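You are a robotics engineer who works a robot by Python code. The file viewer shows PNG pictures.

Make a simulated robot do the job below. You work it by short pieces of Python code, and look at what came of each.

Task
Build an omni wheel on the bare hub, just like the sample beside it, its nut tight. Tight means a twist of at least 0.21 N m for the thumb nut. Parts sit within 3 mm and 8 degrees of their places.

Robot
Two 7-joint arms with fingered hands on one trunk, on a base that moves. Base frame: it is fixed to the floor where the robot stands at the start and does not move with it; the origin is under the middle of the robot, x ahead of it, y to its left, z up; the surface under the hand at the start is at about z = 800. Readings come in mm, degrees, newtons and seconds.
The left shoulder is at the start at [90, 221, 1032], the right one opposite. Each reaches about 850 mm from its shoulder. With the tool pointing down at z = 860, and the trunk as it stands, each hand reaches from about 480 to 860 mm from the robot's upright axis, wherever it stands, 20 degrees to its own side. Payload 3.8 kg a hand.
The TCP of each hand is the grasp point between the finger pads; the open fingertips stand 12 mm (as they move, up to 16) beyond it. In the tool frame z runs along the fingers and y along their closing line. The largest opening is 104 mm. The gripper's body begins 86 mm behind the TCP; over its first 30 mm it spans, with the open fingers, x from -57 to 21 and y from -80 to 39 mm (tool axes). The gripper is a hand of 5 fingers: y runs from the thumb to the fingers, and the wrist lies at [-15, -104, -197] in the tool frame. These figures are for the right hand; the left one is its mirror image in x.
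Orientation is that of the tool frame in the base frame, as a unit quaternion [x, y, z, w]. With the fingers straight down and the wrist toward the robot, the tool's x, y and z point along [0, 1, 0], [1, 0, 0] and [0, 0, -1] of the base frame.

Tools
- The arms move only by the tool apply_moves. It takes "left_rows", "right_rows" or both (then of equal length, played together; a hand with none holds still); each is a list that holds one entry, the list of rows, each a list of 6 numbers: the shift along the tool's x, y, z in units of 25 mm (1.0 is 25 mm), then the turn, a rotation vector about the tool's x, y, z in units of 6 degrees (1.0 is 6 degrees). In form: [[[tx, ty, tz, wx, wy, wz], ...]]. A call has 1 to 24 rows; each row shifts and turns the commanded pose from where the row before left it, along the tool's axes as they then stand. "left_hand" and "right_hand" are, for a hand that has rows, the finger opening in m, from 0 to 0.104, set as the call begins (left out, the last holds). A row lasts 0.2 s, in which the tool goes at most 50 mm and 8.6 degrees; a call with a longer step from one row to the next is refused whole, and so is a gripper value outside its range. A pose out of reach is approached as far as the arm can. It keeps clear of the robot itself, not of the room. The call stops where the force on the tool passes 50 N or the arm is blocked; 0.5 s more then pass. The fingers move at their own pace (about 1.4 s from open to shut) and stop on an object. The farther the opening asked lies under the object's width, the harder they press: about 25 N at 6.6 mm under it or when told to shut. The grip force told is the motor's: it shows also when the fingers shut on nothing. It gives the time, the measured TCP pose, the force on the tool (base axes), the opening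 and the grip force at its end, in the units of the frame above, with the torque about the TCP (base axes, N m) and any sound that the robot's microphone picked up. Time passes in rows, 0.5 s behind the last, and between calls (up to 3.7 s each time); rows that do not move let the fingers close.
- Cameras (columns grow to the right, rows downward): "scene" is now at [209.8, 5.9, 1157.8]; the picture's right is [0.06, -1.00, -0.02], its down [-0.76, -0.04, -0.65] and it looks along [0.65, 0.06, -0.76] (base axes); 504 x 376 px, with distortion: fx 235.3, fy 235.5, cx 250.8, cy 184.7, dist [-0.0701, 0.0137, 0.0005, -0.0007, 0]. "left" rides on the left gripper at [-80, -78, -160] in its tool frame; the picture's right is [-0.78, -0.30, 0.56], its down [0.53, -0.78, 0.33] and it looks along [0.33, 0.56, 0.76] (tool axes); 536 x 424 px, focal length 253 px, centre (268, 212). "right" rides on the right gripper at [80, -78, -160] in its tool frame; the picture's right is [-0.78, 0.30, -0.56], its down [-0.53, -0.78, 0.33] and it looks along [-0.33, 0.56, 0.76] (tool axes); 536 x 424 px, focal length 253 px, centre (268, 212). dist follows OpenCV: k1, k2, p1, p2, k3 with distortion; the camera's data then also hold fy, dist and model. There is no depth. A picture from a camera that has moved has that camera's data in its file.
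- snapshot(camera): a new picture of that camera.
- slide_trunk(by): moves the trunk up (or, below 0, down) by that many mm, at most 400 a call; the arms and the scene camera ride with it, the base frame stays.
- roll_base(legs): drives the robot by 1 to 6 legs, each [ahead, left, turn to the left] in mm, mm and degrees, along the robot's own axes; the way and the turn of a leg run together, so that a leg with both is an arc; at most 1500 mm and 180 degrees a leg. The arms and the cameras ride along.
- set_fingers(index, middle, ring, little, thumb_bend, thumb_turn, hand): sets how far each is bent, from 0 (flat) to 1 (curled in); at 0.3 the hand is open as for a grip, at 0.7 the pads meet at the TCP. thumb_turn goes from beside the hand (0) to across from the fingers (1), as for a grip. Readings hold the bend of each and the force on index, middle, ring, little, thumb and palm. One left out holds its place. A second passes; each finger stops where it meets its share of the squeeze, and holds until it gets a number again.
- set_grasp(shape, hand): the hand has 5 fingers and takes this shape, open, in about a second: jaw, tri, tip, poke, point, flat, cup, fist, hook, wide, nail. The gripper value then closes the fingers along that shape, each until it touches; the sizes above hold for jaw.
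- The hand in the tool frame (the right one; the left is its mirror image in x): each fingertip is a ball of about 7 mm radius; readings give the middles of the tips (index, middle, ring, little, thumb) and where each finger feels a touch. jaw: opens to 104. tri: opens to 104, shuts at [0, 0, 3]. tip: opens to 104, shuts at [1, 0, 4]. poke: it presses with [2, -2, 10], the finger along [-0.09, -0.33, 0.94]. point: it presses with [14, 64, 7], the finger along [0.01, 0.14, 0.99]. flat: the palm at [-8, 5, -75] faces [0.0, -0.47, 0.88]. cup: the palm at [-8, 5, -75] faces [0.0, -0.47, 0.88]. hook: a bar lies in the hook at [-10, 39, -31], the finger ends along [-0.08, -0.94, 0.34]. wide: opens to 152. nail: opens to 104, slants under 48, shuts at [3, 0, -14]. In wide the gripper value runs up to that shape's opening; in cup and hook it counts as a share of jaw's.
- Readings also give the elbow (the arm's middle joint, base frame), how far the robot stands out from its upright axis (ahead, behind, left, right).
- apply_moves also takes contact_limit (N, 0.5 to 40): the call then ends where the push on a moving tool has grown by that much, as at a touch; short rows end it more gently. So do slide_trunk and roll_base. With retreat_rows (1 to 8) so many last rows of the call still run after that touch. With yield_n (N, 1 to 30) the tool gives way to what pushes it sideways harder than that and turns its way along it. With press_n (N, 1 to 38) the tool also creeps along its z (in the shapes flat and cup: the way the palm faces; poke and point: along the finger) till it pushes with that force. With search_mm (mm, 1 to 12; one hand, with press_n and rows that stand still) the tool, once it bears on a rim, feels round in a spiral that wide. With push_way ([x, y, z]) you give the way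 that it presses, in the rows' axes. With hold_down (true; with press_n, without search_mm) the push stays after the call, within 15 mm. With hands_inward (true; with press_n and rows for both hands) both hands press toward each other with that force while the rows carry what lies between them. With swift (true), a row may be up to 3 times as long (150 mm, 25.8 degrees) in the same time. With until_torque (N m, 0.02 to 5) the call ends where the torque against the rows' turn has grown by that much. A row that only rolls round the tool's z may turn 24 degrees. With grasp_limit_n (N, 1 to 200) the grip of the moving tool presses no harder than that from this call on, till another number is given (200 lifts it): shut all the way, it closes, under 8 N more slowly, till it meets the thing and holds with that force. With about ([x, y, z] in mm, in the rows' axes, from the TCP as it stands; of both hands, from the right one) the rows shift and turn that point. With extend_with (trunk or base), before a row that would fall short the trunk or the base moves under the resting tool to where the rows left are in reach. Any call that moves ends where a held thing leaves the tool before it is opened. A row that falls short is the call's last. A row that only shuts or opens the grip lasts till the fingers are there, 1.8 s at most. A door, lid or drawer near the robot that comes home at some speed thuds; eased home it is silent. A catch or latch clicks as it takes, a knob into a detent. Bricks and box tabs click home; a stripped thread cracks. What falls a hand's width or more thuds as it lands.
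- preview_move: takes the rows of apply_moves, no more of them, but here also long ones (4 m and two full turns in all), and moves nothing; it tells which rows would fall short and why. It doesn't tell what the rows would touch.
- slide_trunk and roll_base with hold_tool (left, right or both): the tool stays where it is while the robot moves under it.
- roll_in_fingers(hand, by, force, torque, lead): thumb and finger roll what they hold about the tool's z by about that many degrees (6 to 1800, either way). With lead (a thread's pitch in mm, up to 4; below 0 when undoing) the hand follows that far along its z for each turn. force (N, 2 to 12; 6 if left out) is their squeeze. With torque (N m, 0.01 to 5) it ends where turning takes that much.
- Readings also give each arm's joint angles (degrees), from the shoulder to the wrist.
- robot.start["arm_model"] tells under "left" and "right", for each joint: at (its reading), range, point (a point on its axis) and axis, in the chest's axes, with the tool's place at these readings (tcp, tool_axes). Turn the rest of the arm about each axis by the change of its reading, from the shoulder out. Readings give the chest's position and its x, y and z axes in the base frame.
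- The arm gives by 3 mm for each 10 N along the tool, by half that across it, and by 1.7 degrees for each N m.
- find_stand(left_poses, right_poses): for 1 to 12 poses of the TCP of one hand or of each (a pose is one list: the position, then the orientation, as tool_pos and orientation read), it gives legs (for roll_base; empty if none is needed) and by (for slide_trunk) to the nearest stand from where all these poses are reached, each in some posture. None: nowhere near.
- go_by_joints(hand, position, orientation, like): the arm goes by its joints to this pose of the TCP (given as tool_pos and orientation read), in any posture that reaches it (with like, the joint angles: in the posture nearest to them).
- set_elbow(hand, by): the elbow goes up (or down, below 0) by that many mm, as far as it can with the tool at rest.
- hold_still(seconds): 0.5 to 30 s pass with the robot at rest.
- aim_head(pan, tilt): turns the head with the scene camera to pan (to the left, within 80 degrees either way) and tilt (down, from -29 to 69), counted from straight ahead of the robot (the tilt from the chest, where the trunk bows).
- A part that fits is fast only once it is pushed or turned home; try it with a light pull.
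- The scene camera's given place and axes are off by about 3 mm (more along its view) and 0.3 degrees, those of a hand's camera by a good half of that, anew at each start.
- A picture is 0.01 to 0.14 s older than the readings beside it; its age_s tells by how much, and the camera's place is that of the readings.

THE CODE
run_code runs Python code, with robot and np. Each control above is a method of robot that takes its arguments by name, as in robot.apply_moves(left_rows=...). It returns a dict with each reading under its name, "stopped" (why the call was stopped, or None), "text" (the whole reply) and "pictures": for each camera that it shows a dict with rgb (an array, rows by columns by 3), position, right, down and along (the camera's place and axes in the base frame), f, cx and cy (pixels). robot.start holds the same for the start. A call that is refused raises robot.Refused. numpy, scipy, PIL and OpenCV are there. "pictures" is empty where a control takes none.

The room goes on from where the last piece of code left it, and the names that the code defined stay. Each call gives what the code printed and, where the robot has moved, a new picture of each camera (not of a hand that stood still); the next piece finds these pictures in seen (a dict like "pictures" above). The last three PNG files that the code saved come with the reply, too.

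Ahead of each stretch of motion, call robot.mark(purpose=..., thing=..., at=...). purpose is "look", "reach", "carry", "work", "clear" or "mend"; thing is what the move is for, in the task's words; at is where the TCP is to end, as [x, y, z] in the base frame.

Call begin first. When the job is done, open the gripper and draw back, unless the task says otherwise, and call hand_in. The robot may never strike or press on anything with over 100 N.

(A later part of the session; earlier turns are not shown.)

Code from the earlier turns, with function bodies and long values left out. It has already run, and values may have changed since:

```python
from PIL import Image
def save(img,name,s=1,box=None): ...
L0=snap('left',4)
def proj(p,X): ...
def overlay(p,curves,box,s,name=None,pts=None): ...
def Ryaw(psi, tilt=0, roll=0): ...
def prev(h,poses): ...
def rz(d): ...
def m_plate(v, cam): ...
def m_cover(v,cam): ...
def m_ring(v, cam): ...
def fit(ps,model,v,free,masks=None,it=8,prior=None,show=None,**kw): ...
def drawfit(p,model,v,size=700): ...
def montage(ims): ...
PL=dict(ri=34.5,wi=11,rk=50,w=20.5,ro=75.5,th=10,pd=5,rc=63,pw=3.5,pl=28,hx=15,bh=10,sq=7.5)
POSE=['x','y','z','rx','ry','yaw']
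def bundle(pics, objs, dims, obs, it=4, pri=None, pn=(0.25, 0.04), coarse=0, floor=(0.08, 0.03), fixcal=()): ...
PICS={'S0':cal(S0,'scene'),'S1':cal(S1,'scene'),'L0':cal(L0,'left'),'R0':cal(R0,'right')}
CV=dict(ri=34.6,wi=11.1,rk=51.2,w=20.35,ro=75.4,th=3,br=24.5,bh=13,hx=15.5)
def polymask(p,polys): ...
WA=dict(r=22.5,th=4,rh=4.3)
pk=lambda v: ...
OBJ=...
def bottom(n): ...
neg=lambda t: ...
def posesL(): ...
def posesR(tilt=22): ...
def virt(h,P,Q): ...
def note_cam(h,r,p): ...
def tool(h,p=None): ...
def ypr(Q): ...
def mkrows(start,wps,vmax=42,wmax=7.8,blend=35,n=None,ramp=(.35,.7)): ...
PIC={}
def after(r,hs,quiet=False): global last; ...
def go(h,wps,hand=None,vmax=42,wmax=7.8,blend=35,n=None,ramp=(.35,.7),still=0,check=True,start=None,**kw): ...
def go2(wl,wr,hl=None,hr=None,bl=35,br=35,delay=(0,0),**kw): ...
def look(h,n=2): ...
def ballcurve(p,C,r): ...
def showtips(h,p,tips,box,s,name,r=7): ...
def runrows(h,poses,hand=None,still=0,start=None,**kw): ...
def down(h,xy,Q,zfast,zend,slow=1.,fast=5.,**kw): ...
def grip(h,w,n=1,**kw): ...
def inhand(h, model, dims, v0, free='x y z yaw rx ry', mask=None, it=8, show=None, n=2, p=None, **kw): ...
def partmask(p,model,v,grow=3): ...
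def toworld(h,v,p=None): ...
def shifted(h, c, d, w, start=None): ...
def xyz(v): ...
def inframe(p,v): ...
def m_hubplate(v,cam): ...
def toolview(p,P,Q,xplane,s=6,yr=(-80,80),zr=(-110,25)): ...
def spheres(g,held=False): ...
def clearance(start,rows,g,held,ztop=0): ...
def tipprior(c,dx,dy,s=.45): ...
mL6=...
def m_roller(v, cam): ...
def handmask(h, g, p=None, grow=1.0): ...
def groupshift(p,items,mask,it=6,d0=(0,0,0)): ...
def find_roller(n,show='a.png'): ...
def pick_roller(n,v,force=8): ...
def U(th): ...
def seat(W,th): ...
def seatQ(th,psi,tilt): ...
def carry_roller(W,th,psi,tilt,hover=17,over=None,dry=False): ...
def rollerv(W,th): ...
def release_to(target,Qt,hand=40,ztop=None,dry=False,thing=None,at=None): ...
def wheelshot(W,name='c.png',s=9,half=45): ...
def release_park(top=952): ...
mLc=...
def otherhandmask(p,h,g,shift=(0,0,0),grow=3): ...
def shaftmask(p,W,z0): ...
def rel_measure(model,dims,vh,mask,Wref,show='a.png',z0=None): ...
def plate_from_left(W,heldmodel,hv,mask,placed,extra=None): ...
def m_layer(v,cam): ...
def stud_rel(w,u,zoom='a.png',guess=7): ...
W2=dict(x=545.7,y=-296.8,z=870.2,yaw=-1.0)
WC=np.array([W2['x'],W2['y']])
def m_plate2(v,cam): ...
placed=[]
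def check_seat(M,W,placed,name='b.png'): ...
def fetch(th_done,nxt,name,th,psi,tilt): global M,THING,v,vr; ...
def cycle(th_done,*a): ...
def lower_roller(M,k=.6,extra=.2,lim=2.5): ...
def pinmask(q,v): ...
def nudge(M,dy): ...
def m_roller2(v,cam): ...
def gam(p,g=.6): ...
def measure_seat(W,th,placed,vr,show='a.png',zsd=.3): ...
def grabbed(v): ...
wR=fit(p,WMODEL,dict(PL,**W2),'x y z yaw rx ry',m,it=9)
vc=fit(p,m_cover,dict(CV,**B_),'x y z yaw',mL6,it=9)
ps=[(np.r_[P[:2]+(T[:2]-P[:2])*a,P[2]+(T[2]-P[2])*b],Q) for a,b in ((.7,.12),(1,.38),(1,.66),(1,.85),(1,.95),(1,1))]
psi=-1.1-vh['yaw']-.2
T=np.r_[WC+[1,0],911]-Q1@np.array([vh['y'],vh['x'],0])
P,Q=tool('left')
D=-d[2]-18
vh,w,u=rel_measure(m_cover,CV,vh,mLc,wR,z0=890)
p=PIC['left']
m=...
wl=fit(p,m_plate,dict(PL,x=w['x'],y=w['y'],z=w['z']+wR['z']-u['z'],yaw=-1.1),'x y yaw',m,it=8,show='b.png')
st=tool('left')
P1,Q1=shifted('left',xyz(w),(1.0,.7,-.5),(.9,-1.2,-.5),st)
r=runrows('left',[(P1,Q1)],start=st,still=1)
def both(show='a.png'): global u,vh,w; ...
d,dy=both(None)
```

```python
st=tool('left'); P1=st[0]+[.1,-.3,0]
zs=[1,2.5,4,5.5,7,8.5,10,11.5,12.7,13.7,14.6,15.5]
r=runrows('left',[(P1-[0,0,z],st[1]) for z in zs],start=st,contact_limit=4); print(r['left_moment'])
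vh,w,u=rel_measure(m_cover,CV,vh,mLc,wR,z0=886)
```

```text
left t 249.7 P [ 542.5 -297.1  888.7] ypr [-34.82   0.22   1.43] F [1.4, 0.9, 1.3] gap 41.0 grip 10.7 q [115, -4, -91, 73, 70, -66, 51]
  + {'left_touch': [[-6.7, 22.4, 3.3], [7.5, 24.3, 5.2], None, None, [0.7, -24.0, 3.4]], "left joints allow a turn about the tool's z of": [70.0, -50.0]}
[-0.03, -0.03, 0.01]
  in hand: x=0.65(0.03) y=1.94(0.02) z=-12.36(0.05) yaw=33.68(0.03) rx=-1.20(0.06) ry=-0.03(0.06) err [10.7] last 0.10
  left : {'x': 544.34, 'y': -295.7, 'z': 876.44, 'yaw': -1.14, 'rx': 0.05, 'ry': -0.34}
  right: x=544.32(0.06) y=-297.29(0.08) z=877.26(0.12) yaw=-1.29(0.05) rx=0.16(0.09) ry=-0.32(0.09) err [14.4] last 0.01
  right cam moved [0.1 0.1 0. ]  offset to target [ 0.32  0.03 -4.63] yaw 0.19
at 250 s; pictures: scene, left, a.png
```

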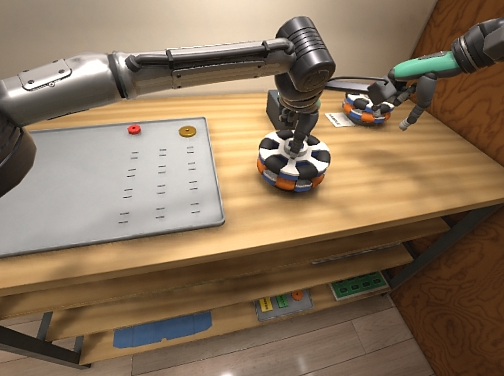

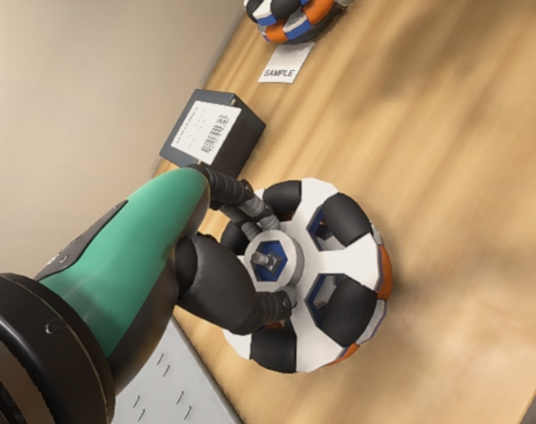

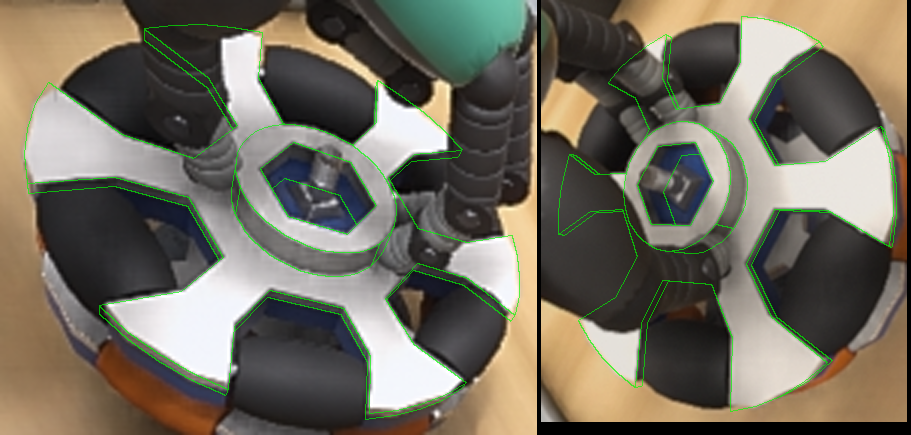

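```python
WAv=OBJ['wa']['v']; Qw=Ryaw(-20)
print(prev('left',[((545,-297,945),Ryaw(-35)),((WAv['x'],WAv['y'],900),Qw),((WAv['x'],WAv['y'],812),Qw)])['text'][:250])
robot.mark(purpose="reach",thing="washer",at=[761.7,-89.8,815])
st=tool('left'); P,Q=st
rows=[[0.]*6]*1+mkrows(st,[((P[0],P[1],950),Q),((WAv['x']-15,WAv['y']-10,885),Qw),((WAv['x'],WAv['y'],838),Qw)],blend=[22,35],vmax=42,ramp=(.2,.6)); print(len(rows))
pv=robot.preview_move(left_rows=[rows])['text']; assert 'every row' in pv,pv
r=after(robot.apply_moves(left_rows=[rows],left_hand=0.058),['left'])
p=look('right',3); PICS['R9']=p
c2=fit(p,m_cover,dict(CV,x=544.4,y=-297.3,z=876.8,yaw=-1.2),'x y z yaw rx ry',shaftmask(p,wR,886),it=9); print(c2['_txt']); c2['_cam']=p['raw']['position']
save(p['rgb'],'a.png',6,(50,40,220,195))
p=look('left',3); vw=fit(p,m_ring,dict(WA,rh=4.2,**WAv),'x y z th rh',mL6,it=12,show='b.png',prior=dict(z=2)); print(vw['_txt'])
```

```text
every row is in reach
left fingertips at the last pose, as now bent (base frame): [[783.0, -107.0, 806.0], [791.0, -92.0, 806.0], [765.0, -64.0, 876.0], [768.0, -53.0, 880.0], [734.0, -80.0, 807.0]]
13
left t 253.5 P [763.7 -91.1 836.6] ypr [-20.35   0.08  -0.1 ] F [-0.2, -0.3, 0.5] gap 57.7 grip 0.0 q [105, 5, -87, 38, 75, -56, 20]
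  + {"left joints allow a turn about the tool's z of": [20.0, -30.0]}
x=544.39(0.06) y=-297.14(0.07) z=877.13(0.10) yaw=-1.24(0.04) rx=-0.03(0.06) ry=-0.17(0.06) err [14.2] last 0.01
x=760.13(0.09) y=-87.98(0.05) z=810.91(0.15) th=7.54(0.11) rh=4.91(0.10) err [6.2] last 0.10
at 254 s; pictures: scene, left, a.png, b.png
```

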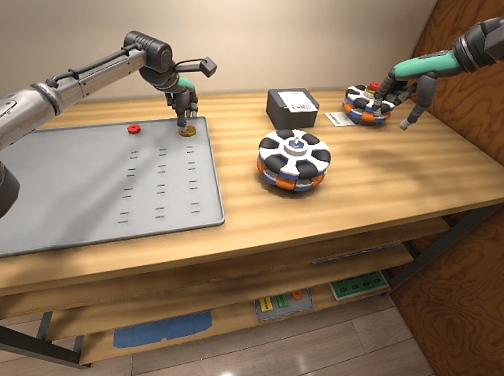

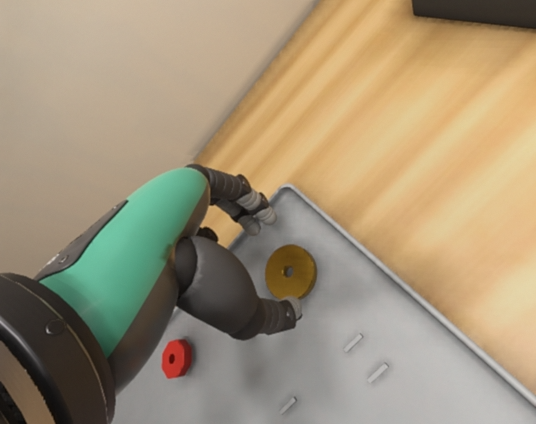

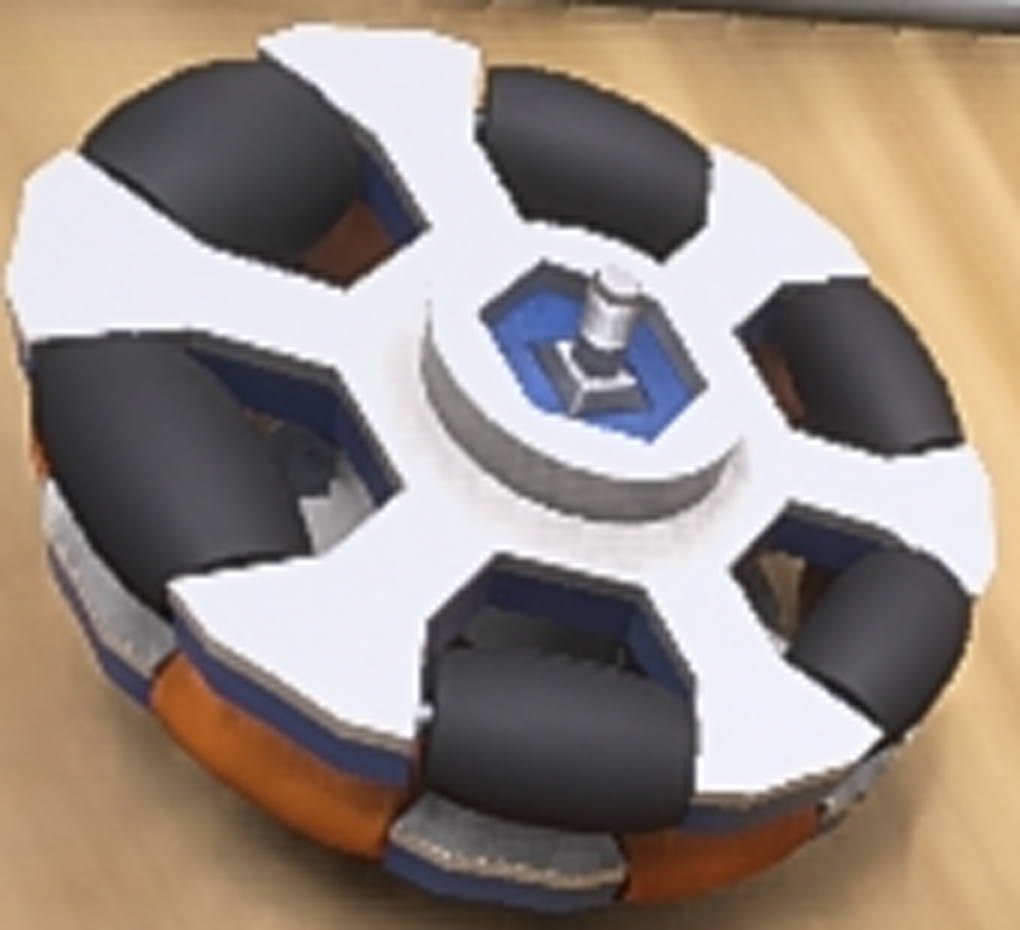

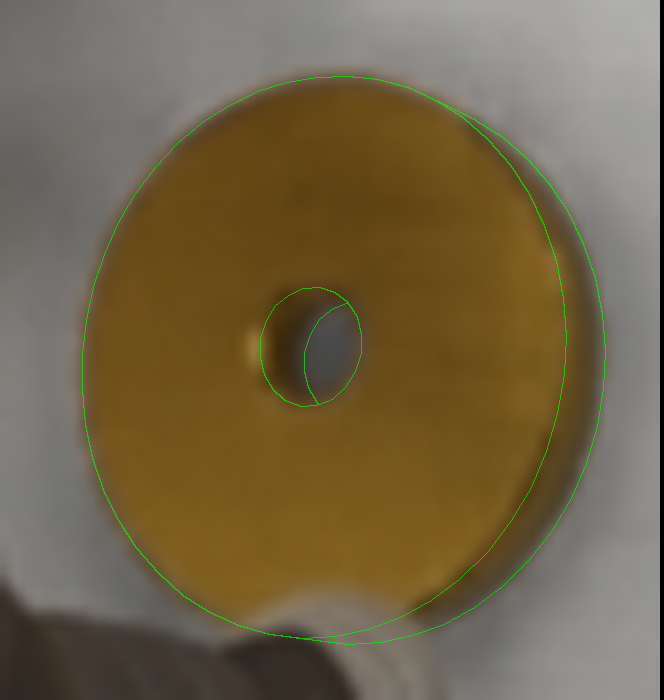

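```python
WA.update(th=6.3,rh=4.8,r=22.8)
vw=fit(PIC['left'],m_ring,dict(WA,x=760.3,y=-88,z=810.3,yaw=0),'x y z',mL6,it=6); print(vw['_txt'])
xy=xyz(vw)[:2]-(Qw@np.array([0.3,0.3,0]))[:2]
r=down('left',xy,Qw,819.5,812.5,fast=4.5,contact_limit=2.5); print(r['left_finger forces'])
p=look('left',2); vh=inhand('left',m_ring,WA,dict(x=0,y=0,z=-6,yaw=0),'x y z',mL6,p=p,it=9)
```

```text
x=759.16(0.08) y=-88.38(0.04) z=812.19(0.13) err [6.4] last 0.01
left t 256.3 P [757.5 -89.8 816.5] ypr [-19.78  -0.28  -0.13] F [0.0, 0.3, 2.2] gap 57.2 grip 0.1 q [104, 6, -90, 40, 76, -54, 23]
STOPPED stopped in row 11 (left hand): the force on the tool changed by as much as was asked; the commanded pose now lies on the row's line, as far along as the tool got
  + {'left_touch': [None, [12.2, 35.3, 11.7], None, None, None], "left joints allow a turn about the tool's z of": [20.0, -40.0], 'stopped in row 11 (left hand)': "the force on the tool changed by as much as was asked; the commanded pose now lies on the row's line, as far along as the tool got"}
[0.0, 2.3, 0.0, 0.1, 0.1, 0.0]
  in hand: x=-1.00(0.10) y=0.32(0.09) z=-1.90(0.20) err [7.5] last 0.25
at 256 s; pictures: scene, left
```

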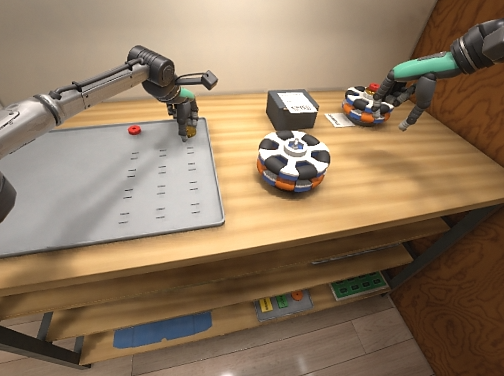

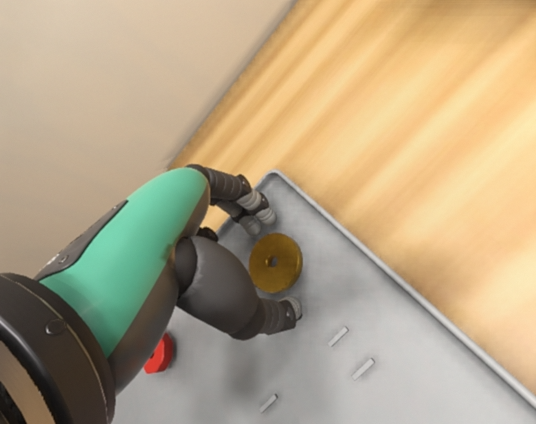

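```python
v0=inhand('left',m_ring,WA,dict(x=0.7,y=2,z=-5.2,yaw=0),'x y r th rh',mL6,p=p,it=9)
r=grip('left',30,n=3,grasp_limit_n=7)
p=look('left',3)
v1=inhand('left',m_ring,dict(WA,r=v0['r'],th=v0['th'],rh=v0['rh']),dict(x=0.5,y=1,z=-5.2,yaw=0),'x y z',mLc,p=p,it=9,show='a.png')
```

```text
in hand: x=0.91(0.06) y=2.07(0.06) r=22.88(0.05) th=6.97(0.19) rh=4.71(0.12) err [6.3] last 0.33
left t 257.8 P [757.6 -90.1 816.4] ypr [-19.81  -0.33  -0.11] F [0.6, -0.2, 1.0] gap 39.4 grip 7.0 q [104, 6, -90, 40, 76, -54, 23]
  + {'left_mean force': [0.28, -0.09, 1.27], 'left_touch': [[-5.4, 20.4, 4.0], [7.5, 21.1, 4.8], None, None, [-0.3, -22.0, 4.2]], 'right_mean force': [0.04, 0.09, 0.05], "left joints allow a turn about the tool's z of": [20.0, -40.0]}
  tips [-8.9, 25.2, 4.2] [7.8, 27.2, 4.3] [-0.6, -26.8, 2.8] ff [2.3, 4.1, 0.0, 0.0, 5.7, 0.1]
  in hand: x=0.39(0.15) y=2.64(0.11) z=-5.31(0.23) err [7.4] last 0.04
at 258 s; pictures: scene, left, a.png
```

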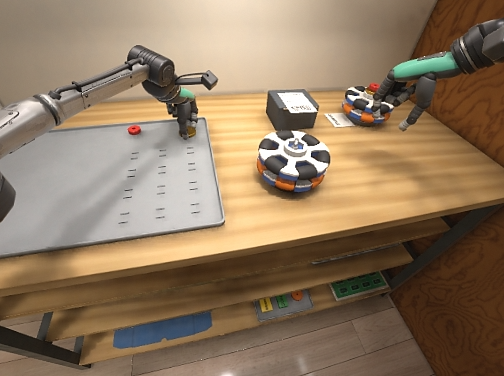

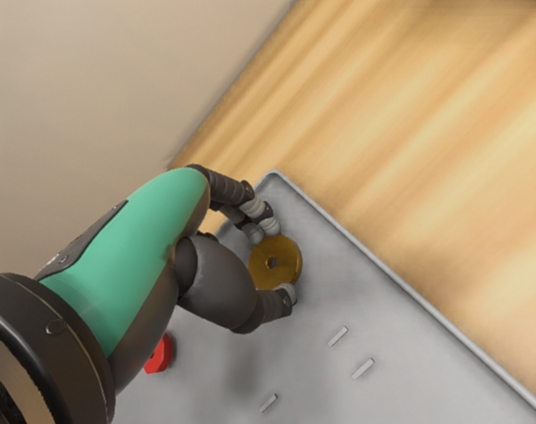

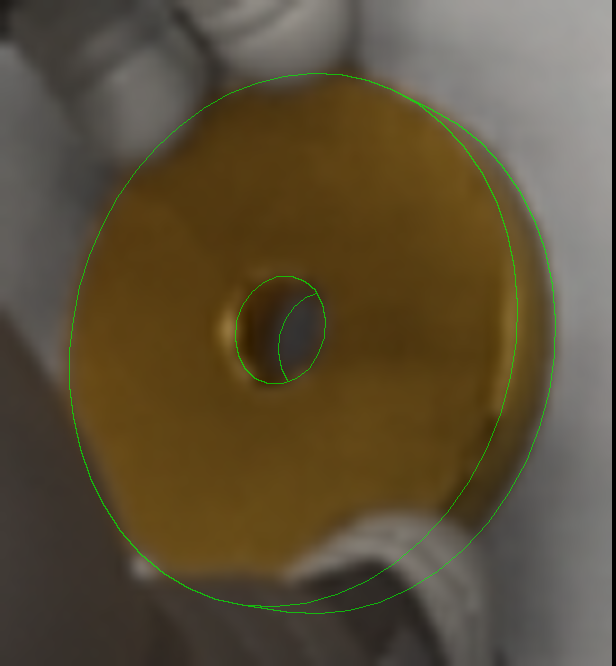

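```python
WA.update(r=v0['r'],th=v0['th'],rh=v0['rh'])
robot.mark(purpose="carry",thing="washer",at=[543.5,-298,902])
st=tool('left'); r=runrows('left',[(st[0]+[0,0,z],st[1]) for z in (3,9,14)],start=st)
p=look('left',3)
v2=inhand('left',m_ring,WA,dict(x=0.4,y=2.6,z=-5.3,yaw=0),'x y z rx ry',mLc,p=p,it=9,show='a.png',prior=dict(z=.7,rx=3,ry=3))
```

```text
left t 259.0 P [757.2 -91.6 825.8] ypr [-19.74  -0.3   -0.08] F [-0.7, -0.1, 0.2] gap 26.0 grip 6.8 q [105, 6, -90, 41, 76, -55, 23]
STOPPED stopped in row 3 (left hand): the held thing left the tool; the commanded pose is now the measured one
  + {"left joints allow a turn about the tool's z of": [20.0, -40.0], 'stopped in row 3 (left hand)': 'the held thing left the tool; the commanded pose is now the measured one'}
  in hand: x=-4.41(0.27) y=0.64(0.26) z=-5.92(0.50) rx=-0.05(0.92) ry=2.17(1.05) err [11.9] last 1.07
at 259 s; pictures: scene, left, a.png
```

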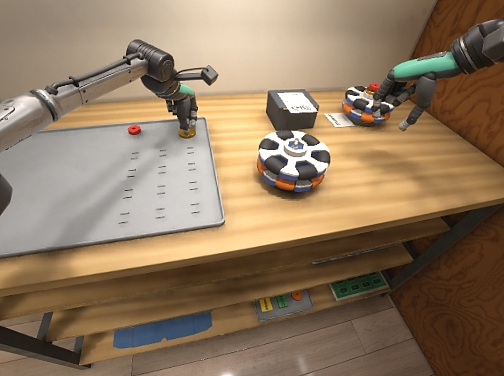

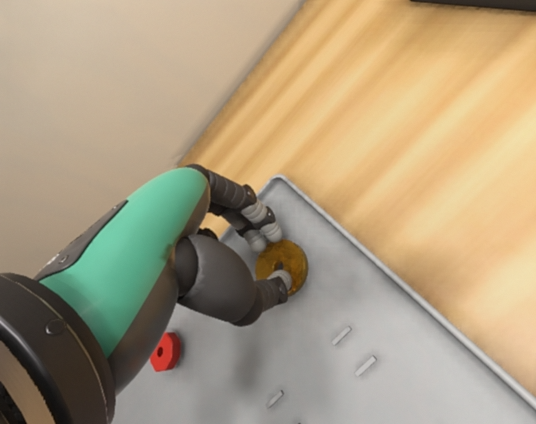

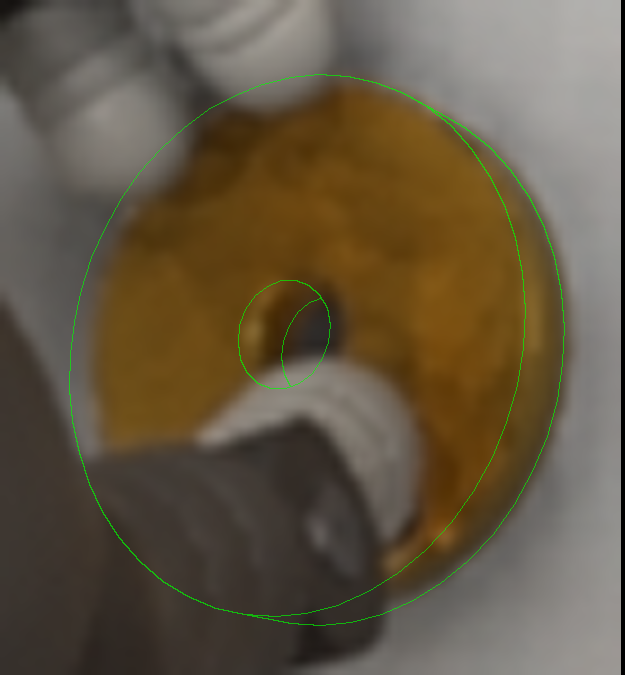

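```python
robot.mark(purpose="mend",thing="washer",at=[760,-89,812])
st=tool('left'); r=runrows('left',[(st[0]+[0,0,z],st[1]) for z in (4,9)],start=st,hand=50)
r=robot.set_grasp(shape='nail',hand='left'); print(r['left_fingertips'],r['left_finger_gap'])
r=grip('left',52,n=2)
p=look('left',3)
Image.fromarray(showtips('left',p,[r['left_fingertips'][0],r['left_fingertips'][4]],(200,170,340,345),6,None)).save('a.png')
vw=fit(p,m_ring,dict(WA,x=759,y=-88.5,z=811.3,yaw=0),'x y z',mL6,it=12); print(vw['_txt'])
```

```text
left t 259.8 P [758.5 -89.1 834.5] ypr [-19.8   -0.41  -0.08] F [-0.3, -0.2, -0.1] gap 48.7 grip 0.1 q [106, 6, -89, 41, 76, -56, 23]
  + {"left joints allow a turn about the tool's z of": [20.0, -40.0]}
[[0.1, 58.8, 1.7], [9.0, -3.3, -41.8], [24.7, -6.4, -55.4], [35.9, -8.6, -61.8], [0.0, -59.4, 2.2]] 98.8
left t 262.2 P [758.7 -89.2 834.6] ypr [-19.8   -0.38  -0.1 ] F [-0.8, 0.1, -0.8] gap 53.3 grip 0.0 q [106, 6, -89, 41, 76, -56, 23]
  + {'left_mean force': [0.2, -0.08, -0.13], 'right_mean force': [0.12, -0.09, -0.04], "left joints allow a turn about the tool's z of": [20.0, -40.0]}
  tips [0.1, 33.4, -10.2] [9.1, -4.1, -47.6] [-1.0, -33.5, -12.2] ff [0.0, 0.1, 0.0, 0.1, 0.0, 0.1]
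x=757.98(0.08) y=-86.48(0.04) z=811.04(0.14) err [6.4] last 0.07
at 262 s; pictures: scene, left, a.png
```

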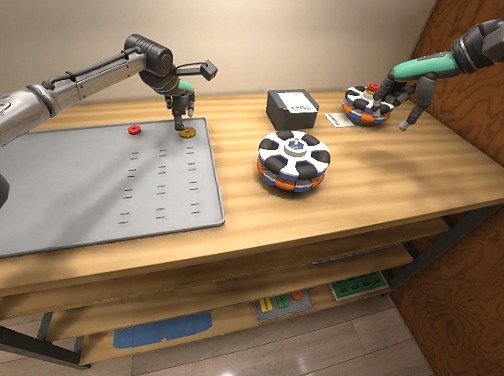

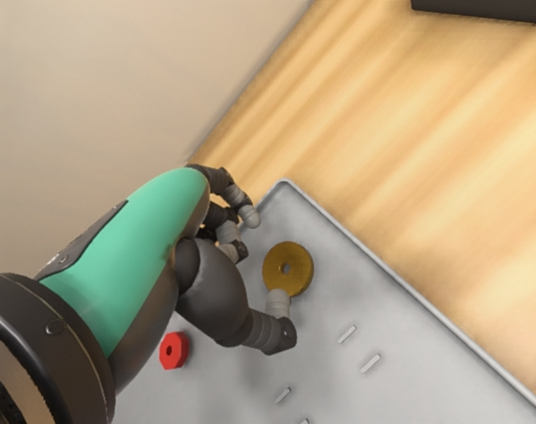

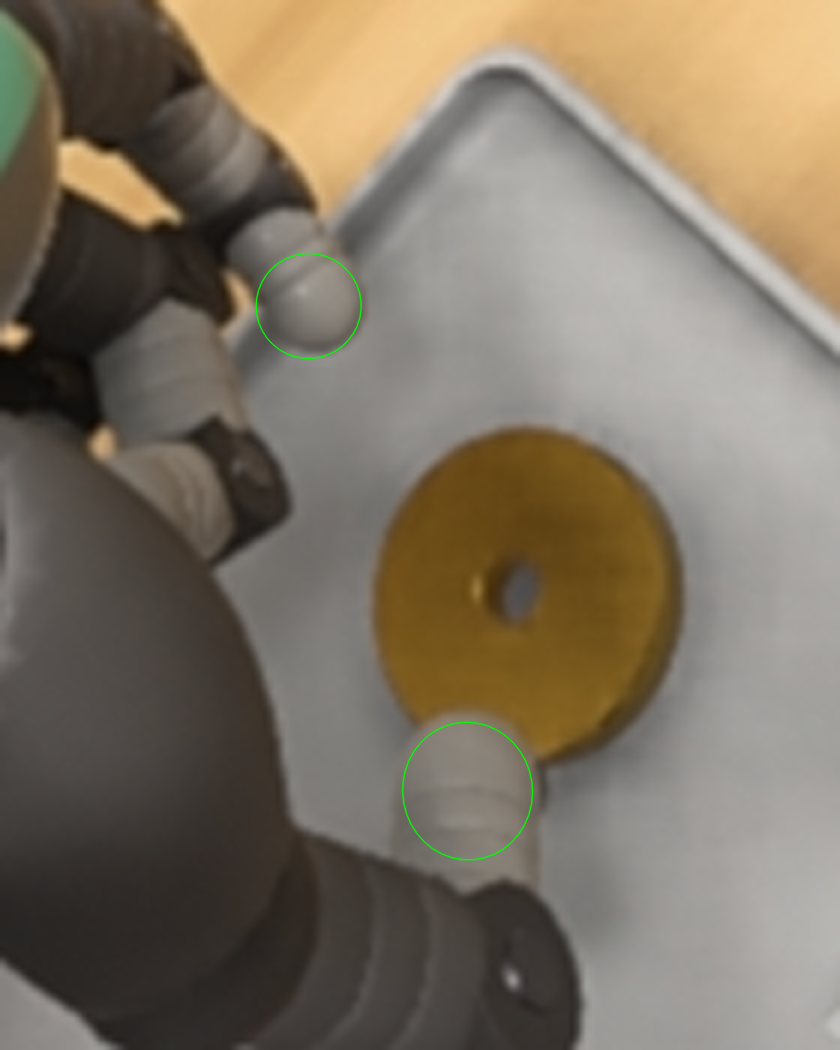

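```python
xy=xyz(vw)[:2]-(Qw@np.array([-0.4,0,0]))[:2]
st=tool('left'); P=st[0]; T=np.r_[xy,806.5]
ps=[(np.r_[P[:2]+(T[:2]-P[:2])*a,P[2]+(T[2]-P[2])*b],st[1]) for a,b in ((.7,.12),(1,.4),(1,.7),(1,.9),(1,1))]
r=runrows('left',ps,start=st)
p=look('left',2); v0=inhand('left',m_ring,WA,dict(x=0,y=0,z=4.5,yaw=0),'x y z',None,p=p,it=9,show='a.png',prior=dict(z=.7))
```

```text
left t 263.7 P [756.6 -86.  805.7] ypr [-19.83  -0.19  -0.1 ] F [0.0, -0.6, -0.4] gap 52.5 grip 0.1 q [103, 7, -90, 42, 74, -53, 24]
  + {"left joints allow a turn about the tool's z of": [20.0, -40.0]}
  in hand: x=0.70(0.08) y=-0.50(0.06) z=4.58(0.16) err [6.8] last 0.02
at 264 s; pictures: scene, left, a.png
```

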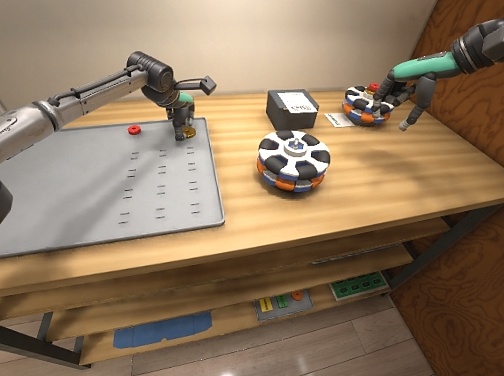

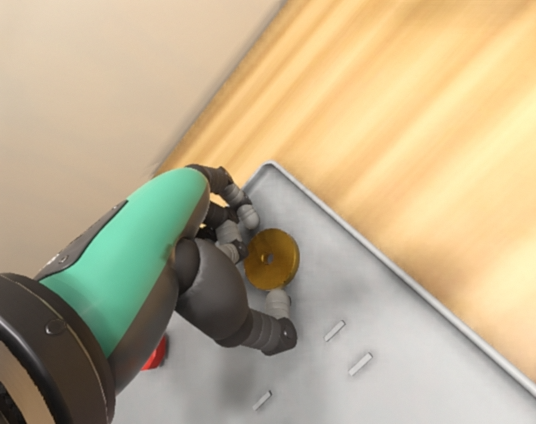

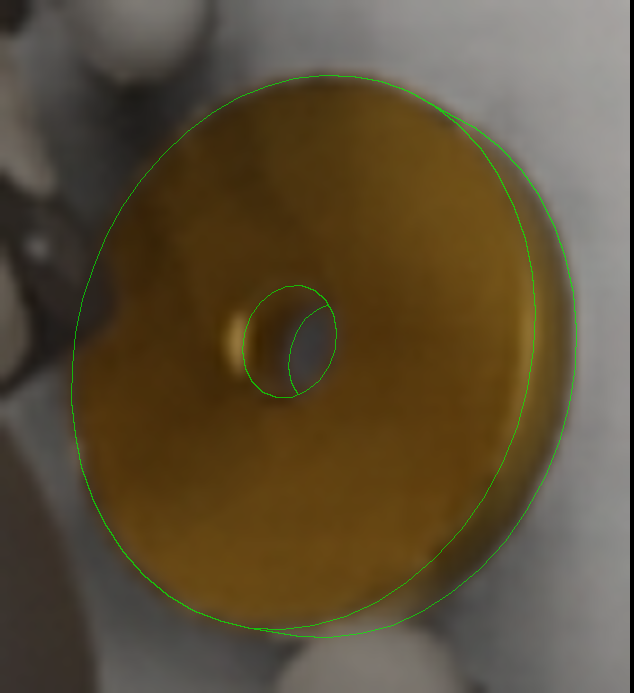

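```python
r=after(robot.apply_moves(left_rows=[[[0.]*6]*6],press_n=3),['left']); print(r['left_finger forces'],r['left_fingertips'][0],r['left_fingertips'][4])
if r['left_force'][2]<1.8 and max(r['left_finger forces'])<1:
    r=after(robot.apply_moves(left_rows=[[[0.]*6]*4],press_n=3),['left']); print(r['left_finger forces'])
r=grip('left',0,n=6,grasp_limit_n=5,press_n=3)
p=look('left',3); save(p['rgb'],'b.png',6,(215,185,330,330))
```

```text
left t 265.2 P [755.9 -87.2 800.8] ypr [-19.7   -0.19  -0.1 ] F [-0.2, 0.4, 2.2] gap 52.1 grip 0.1 q [102, 7, -90, 42, 74, -53, 24]
  + {'left_mean force': [0.32, 0.0, 0.47], 'left_touch': [[-3.8, 30.3, -2.9], None, None, None, None], 'right_mean force': [0.16, -0.18, 0.15], "left joints allow a turn about the tool's z of": [20.0, -40.0]}
[2.6, 0.0, 0.1, 0.0, 0.1, 0.0] [-0.3, 32.6, -10.0] [-1.4, -33.4, -12.0]
left t 266.8 P [756.7 -85.7 798.1] ypr [-19.83  -0.33  -0.06] F [-0.2, 0.0, 1.7] gap 41.2 grip 4.7 q [102, 7, -90, 41, 74, -53, 24]
  + {'left_mean force': [0.02, -0.02, 1.28], 'left_touch': [[-1.5, 22.4, -12.9], None, None, None, [-0.1, -22.2, -11.3]], 'right_mean force': [0.21, -0.03, 0.17], "left joints allow a turn about the tool's z of": [20.0, -40.0]}
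  tips [-2.4, 27.5, -14.4] [9.4, -2.4, -54.7] [-1.2, -28.4, -15.0] ff [4.3, 0.0, 0.0, 0.1, 5.2, 0.1]
at 267 s; pictures: scene, left, b.png
```

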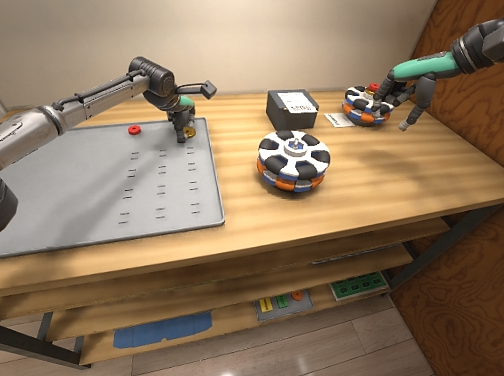

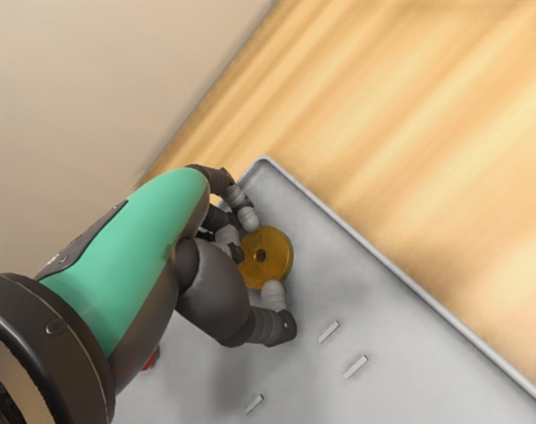

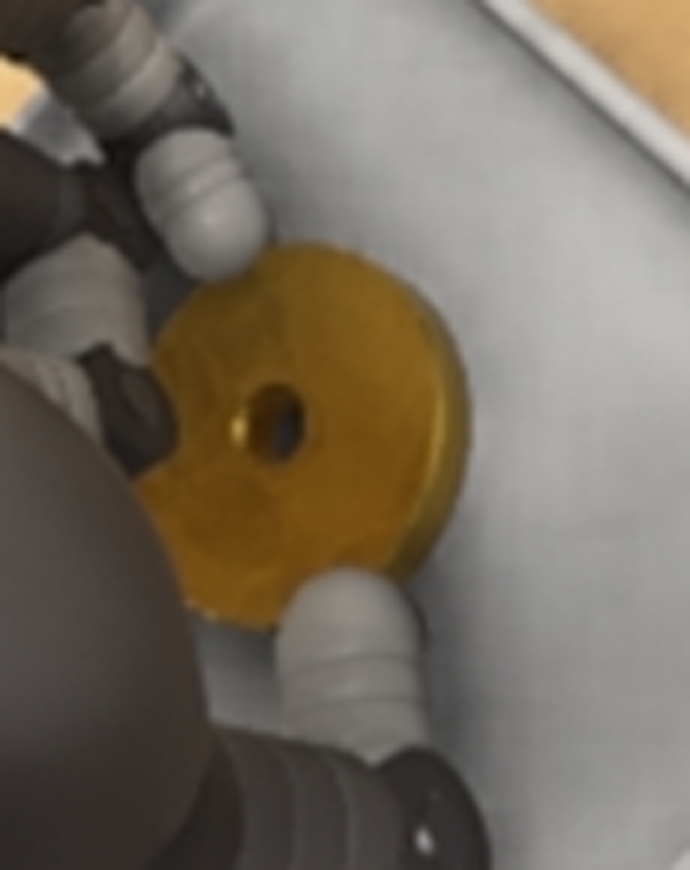

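```python
r=after(robot.apply_moves(left_rows=[[[0.]*6]*7],left_hand=0.047,press_n=7),['left']); print(r['left_finger forces'],r['left_fingertips'][0],r['left_fingertips'][4])
```

```text
left t 268.8 P [757.  -85.8 797.6] ypr [-19.87  -0.35  -0.04] F [0.4, 0.0, 1.0] gap 46.3 grip 0.0 q [102, 7, -90, 41, 74, -52, 24]
  + {'left_mean force': [0.3, -0.39, 1.58], 'left_touch': [[-5.0, 27.1, -6.6], None, None, None, [3.6, -25.2, -5.6]], 'right_mean force': [-0.12, -0.21, 0.21], "left joints allow a turn about the tool's z of": [20.0, -40.0]}
[0.3, 0.0, 0.0, 0.0, 1.3, 0.0] [-1.8, 29.8, -13.8] [-0.2, -29.9, -15.1]
at 269 s; pictures: scene, left
```

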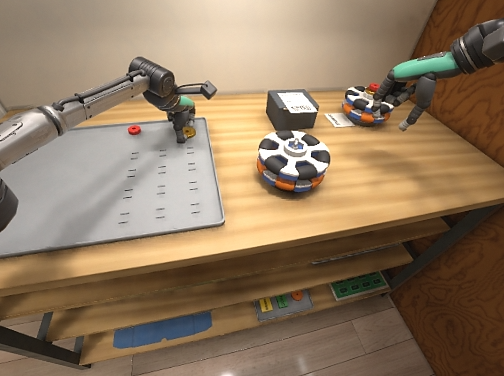

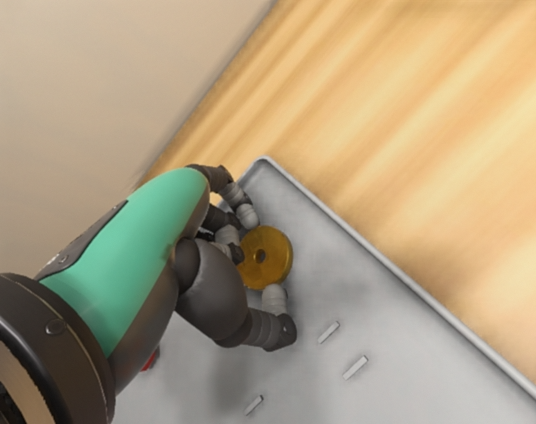

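```python
r=after(robot.apply_moves(left_rows=[[[0.]*6]*4],press_n=6),['left'],quiet=True); print(r['left_force'],r['left_finger forces'])
r=grip('left',0,n=6,grasp_limit_n=10,press_n=6)
st=tool('left'); r=runrows('left',[(st[0]+[0,0,z],st[1]) for z in (3,9)],start=st,still=2); print(r['left_fingertips'][0],r['left_fingertips'][4],r['left_finger forces'])
p=look('left',3); save(p['rgb'],'b.png',6,(215,185,330,330))
```

```text
+ {'left_mean force': [0.82, -0.53, 5.41], 'left_touch': [[-5.4, 26.6, -6.8], None, None, None, [3.2, -24.6, -5.6]], 'right_mean force': [0.09, -0.21, -0.08], "left joints allow a turn about the tool's z of": [20.0, -40.0]}
[0.2, 0.7, 7.3] [3.5, 0.0, 0.0, 0.0, 3.0, 0.1]
left t 271.7 P [757.  -87.8 796.4] ypr [-19.63  -0.18  -0.04] F [0.6, 0.6, 5.3] gap 41.1 grip 10.5 q [102, 7, -90, 41, 73, -52, 24]
  + {'left_mean force': [0.71, -0.18, 5.6], 'left_touch': [[-2.7, 23.7, -11.6], None, None, None, [1.1, -21.8, -10.8]], 'right_mean force': [0.02, 0.06, 0.08], "left joints allow a turn about the tool's z of": [20.0, -40.0]}
  tips [-1.4, 26.9, -14.7] [8.9, -3.0, -55.8] [-0.8, -27.5, -14.6] ff [11.7, 0.0, 0.1, 0.0, 11.2, 0.0]
left t 272.6 P [757.1 -85.3 802.3] ypr [-19.69  -0.27  -0.09] F [-0.1, -0.1, -1.3] gap 40.4 grip 9.2 q [102, 7, -89, 42, 73, -53, 24]
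  + {'left_mean force': [0.12, -0.32, -1.66], 'left_touch': [[-1.1, 22.5, -13.8], None, None, None, [-0.6, -22.9, -13.4]], 'right_mean force': [0.12, -0.03, 0.34], "left joints allow a turn about the tool's z of": [20.0, -40.0]}
[-0.4, 26.9, -13.6] [-0.8, -27.5, -14.6] [7.8, 0.1, 0.0, 0.0, 7.7, 0.0]
at 273 s; pictures: scene, left, b.png
```

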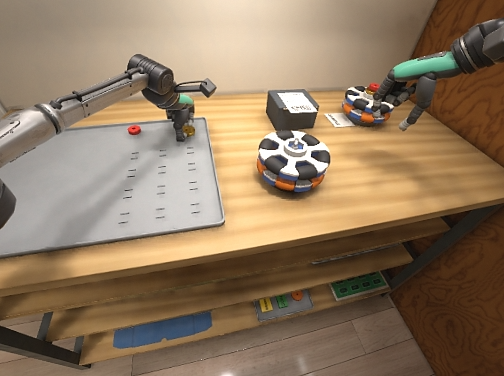

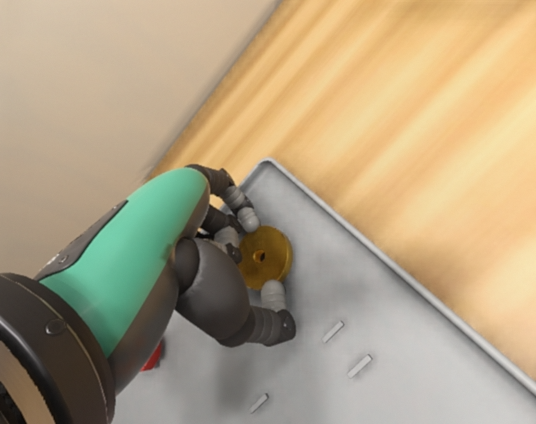

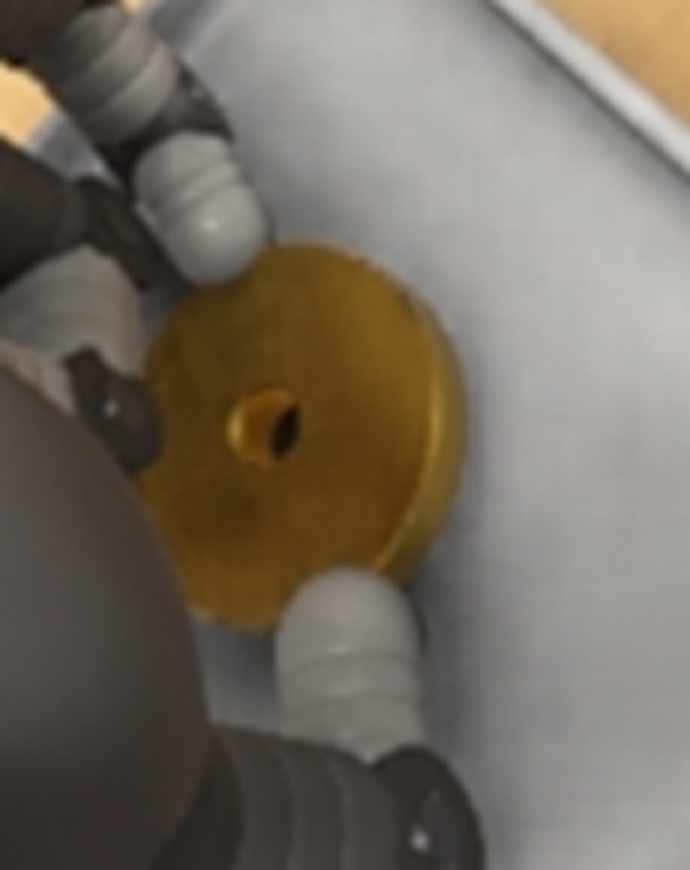

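```python
mLn=polymask(L0,[[(0,424),(0,250),(190,160),(240,180),(256,200),(261,222),(256,233),(247,235),(241,246),(245,258),(240,266),(250,290),(259,292),(264,279),(280,277),(289,290),(290,310),(300,320),(296,342),(250,350),(180,312),(120,390),(110,424)]])
va_=inhand('left',m_ring,WA,dict(x=0,y=-.5,z=14,yaw=0),'x y z rx ry',mLn,p=p,it=12,prior=dict(z=.7,rx=6,ry=6))
p2=look('left',3)
vb_=inhand('left',m_ring,WA,{k:va_[k] for k in POSE},'x y z rx ry',mLn,p=p2,it=8,prior=dict(z=.7,rx=6,ry=6),show='a.png')
print(np.abs(p2['rgb'][225:295,235:300].astype(float)-p['rgb'][225:295,235:300]).mean())
```

```text
in hand: x=-1.32(0.17) y=-0.51(0.15) z=14.97(0.27) rx=-5.95(0.80) ry=-0.67(0.72) err [10.1] last 0.55
  in hand: x=-2.03(0.16) y=-1.08(0.12) z=16.03(0.27) rx=-8.95(0.71) ry=-0.13(0.57) err [10.1] last 0.35
2.5703296703296705
at 273 s; pictures: a.png
```

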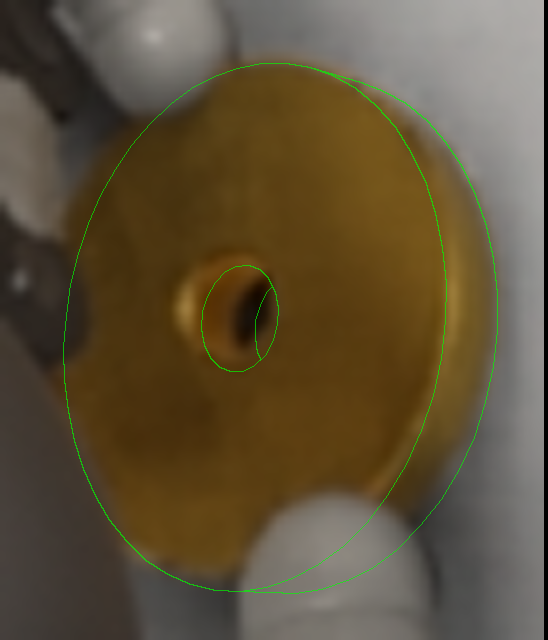

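```python
def chroma(p,kind='gold'):
    a=p['raw']['rgb'].astype(float); s=a.sum(2)+20
    c=(a[...,0]-a[...,2])/s if kind=='gold' else (a[...,0]-a[...,1])/s
    g=np.clip(c*450+20,0,255).astype(np.uint8); return dict(p,raw=dict(p['raw'],rgb=np.dstack([g,g,g])))
def m_sil(v,cam): return [(1,P) for k,P in m_ring(v,cam)]
ims=[]
for q in (p,p2):
    a=inhand('left',m_sil,WA,dict(x=0,y=-.5,z=14,yaw=0),'x y z rx ry',mLn,p=chroma(q),it=14,prior=dict(z=.5,rx=8,ry=3),loc=2.5,sig=1.1)
    ims.append(drawfit(dict(a['_q'],rgb=q['rgb']),m_ring,a,620))
ims.append(drawfit(a['_q'],m_sil,a,420))
Image.fromarray(montage(ims)).save('a.png')
```

```text
in hand: x=0.90(0.08) y=1.26(0.05) z=12.80(0.14) rx=-2.11(0.36) ry=-0.67(0.36) err [8.5] last 0.13
  in hand: x=0.77(0.06) y=1.05(0.07) z=13.29(0.11) rx=-0.94(0.46) ry=-0.58(0.35) err [8.4] last 0.14
at 273 s; pictures: a.png
```

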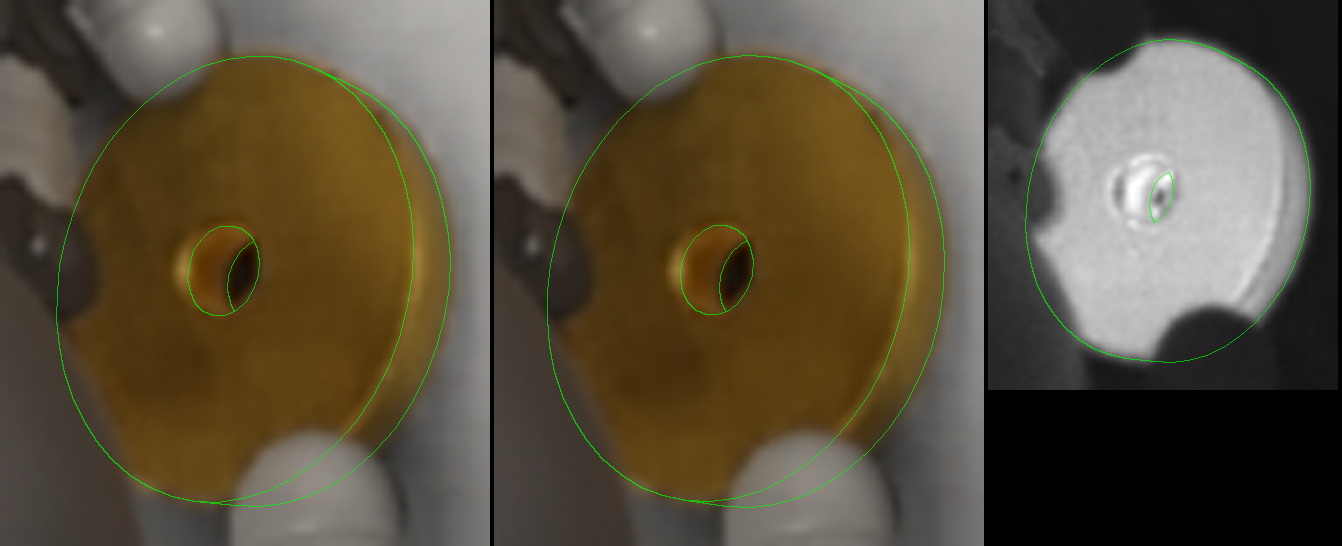

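```python
vh=a; Q1=Ryaw(-32); T=np.r_[WC+[-.5,-.3],911]-Q1@np.array([vh['y'],vh['x'],0])
robot.mark(purpose="carry",thing="washer",at=[round(T[0],1),round(T[1],1),884])
P,Q=tool('left')
r=go('left',[((P[0],P[1],870),Q),((T[0]+10,T[1]+10,940),Q1),(T,Q1)],blend=[40,25],vmax=32,ramp=(.3,.6,.85))
def ring_both(dims,vh,mask,kind='gold',show='a.png',zs=.3):
    pl=look('left',3); a=inhand('left',m_sil,dims,{k:vh[k] for k in POSE},'x y z rx ry',mask,p=chroma(pl,kind),it=12,prior=dict(z=zs,rx=8,ry=3),loc=2.5,sig=1.1)
    w=toworld('left',a,pl); pr=look('right',3)
    ims=[]
    for p_ in (pl,pr):
        c=proj(p_,xyz(w)); x0,y0=int(c[0])-42,int(c[1])-40
        ims.append(overlay(p_,[],(x0,y0,x0+90,y0+85),8)); print('  crop origin',x0,y0)
    Image.fromarray(montage(ims)).save(show); print('  left world',{k:round(float(x),2) for k,x in w.items()})
    return a,w,pl,pr
vh,w,pl,pr=ring_both(WA,vh,mLn)
```

```text
left t 276.5 P [ 543.4 -297.4  908.2] ypr [-32.09  -0.28  -0.09] F [0.1, -0.5, -1.4] gap 38.8 grip 10.9 q [115, -4, -88, 72, 70, -70, 52]
  + {'left_touch': [[-0.8, 23.4, -14.4], None, None, None, [0.7, -21.4, -11.1]], "left joints allow a turn about the tool's z of": [80.0, -50.0]}
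  in hand: x=1.52(0.10) y=1.00(0.06) z=13.18(0.16) rx=7.47(0.60) ry=-3.22(0.65) err [10.8] last 0.44
  crop origin 217 215
  crop origin 114 34
  left world {'x': 545.27, 'y': -297.34, 'z': 921.37, 'yaw': -32.29, 'rx': 4.68, 'ry': -6.42}
at 277 s; pictures: scene, left, a.png
```

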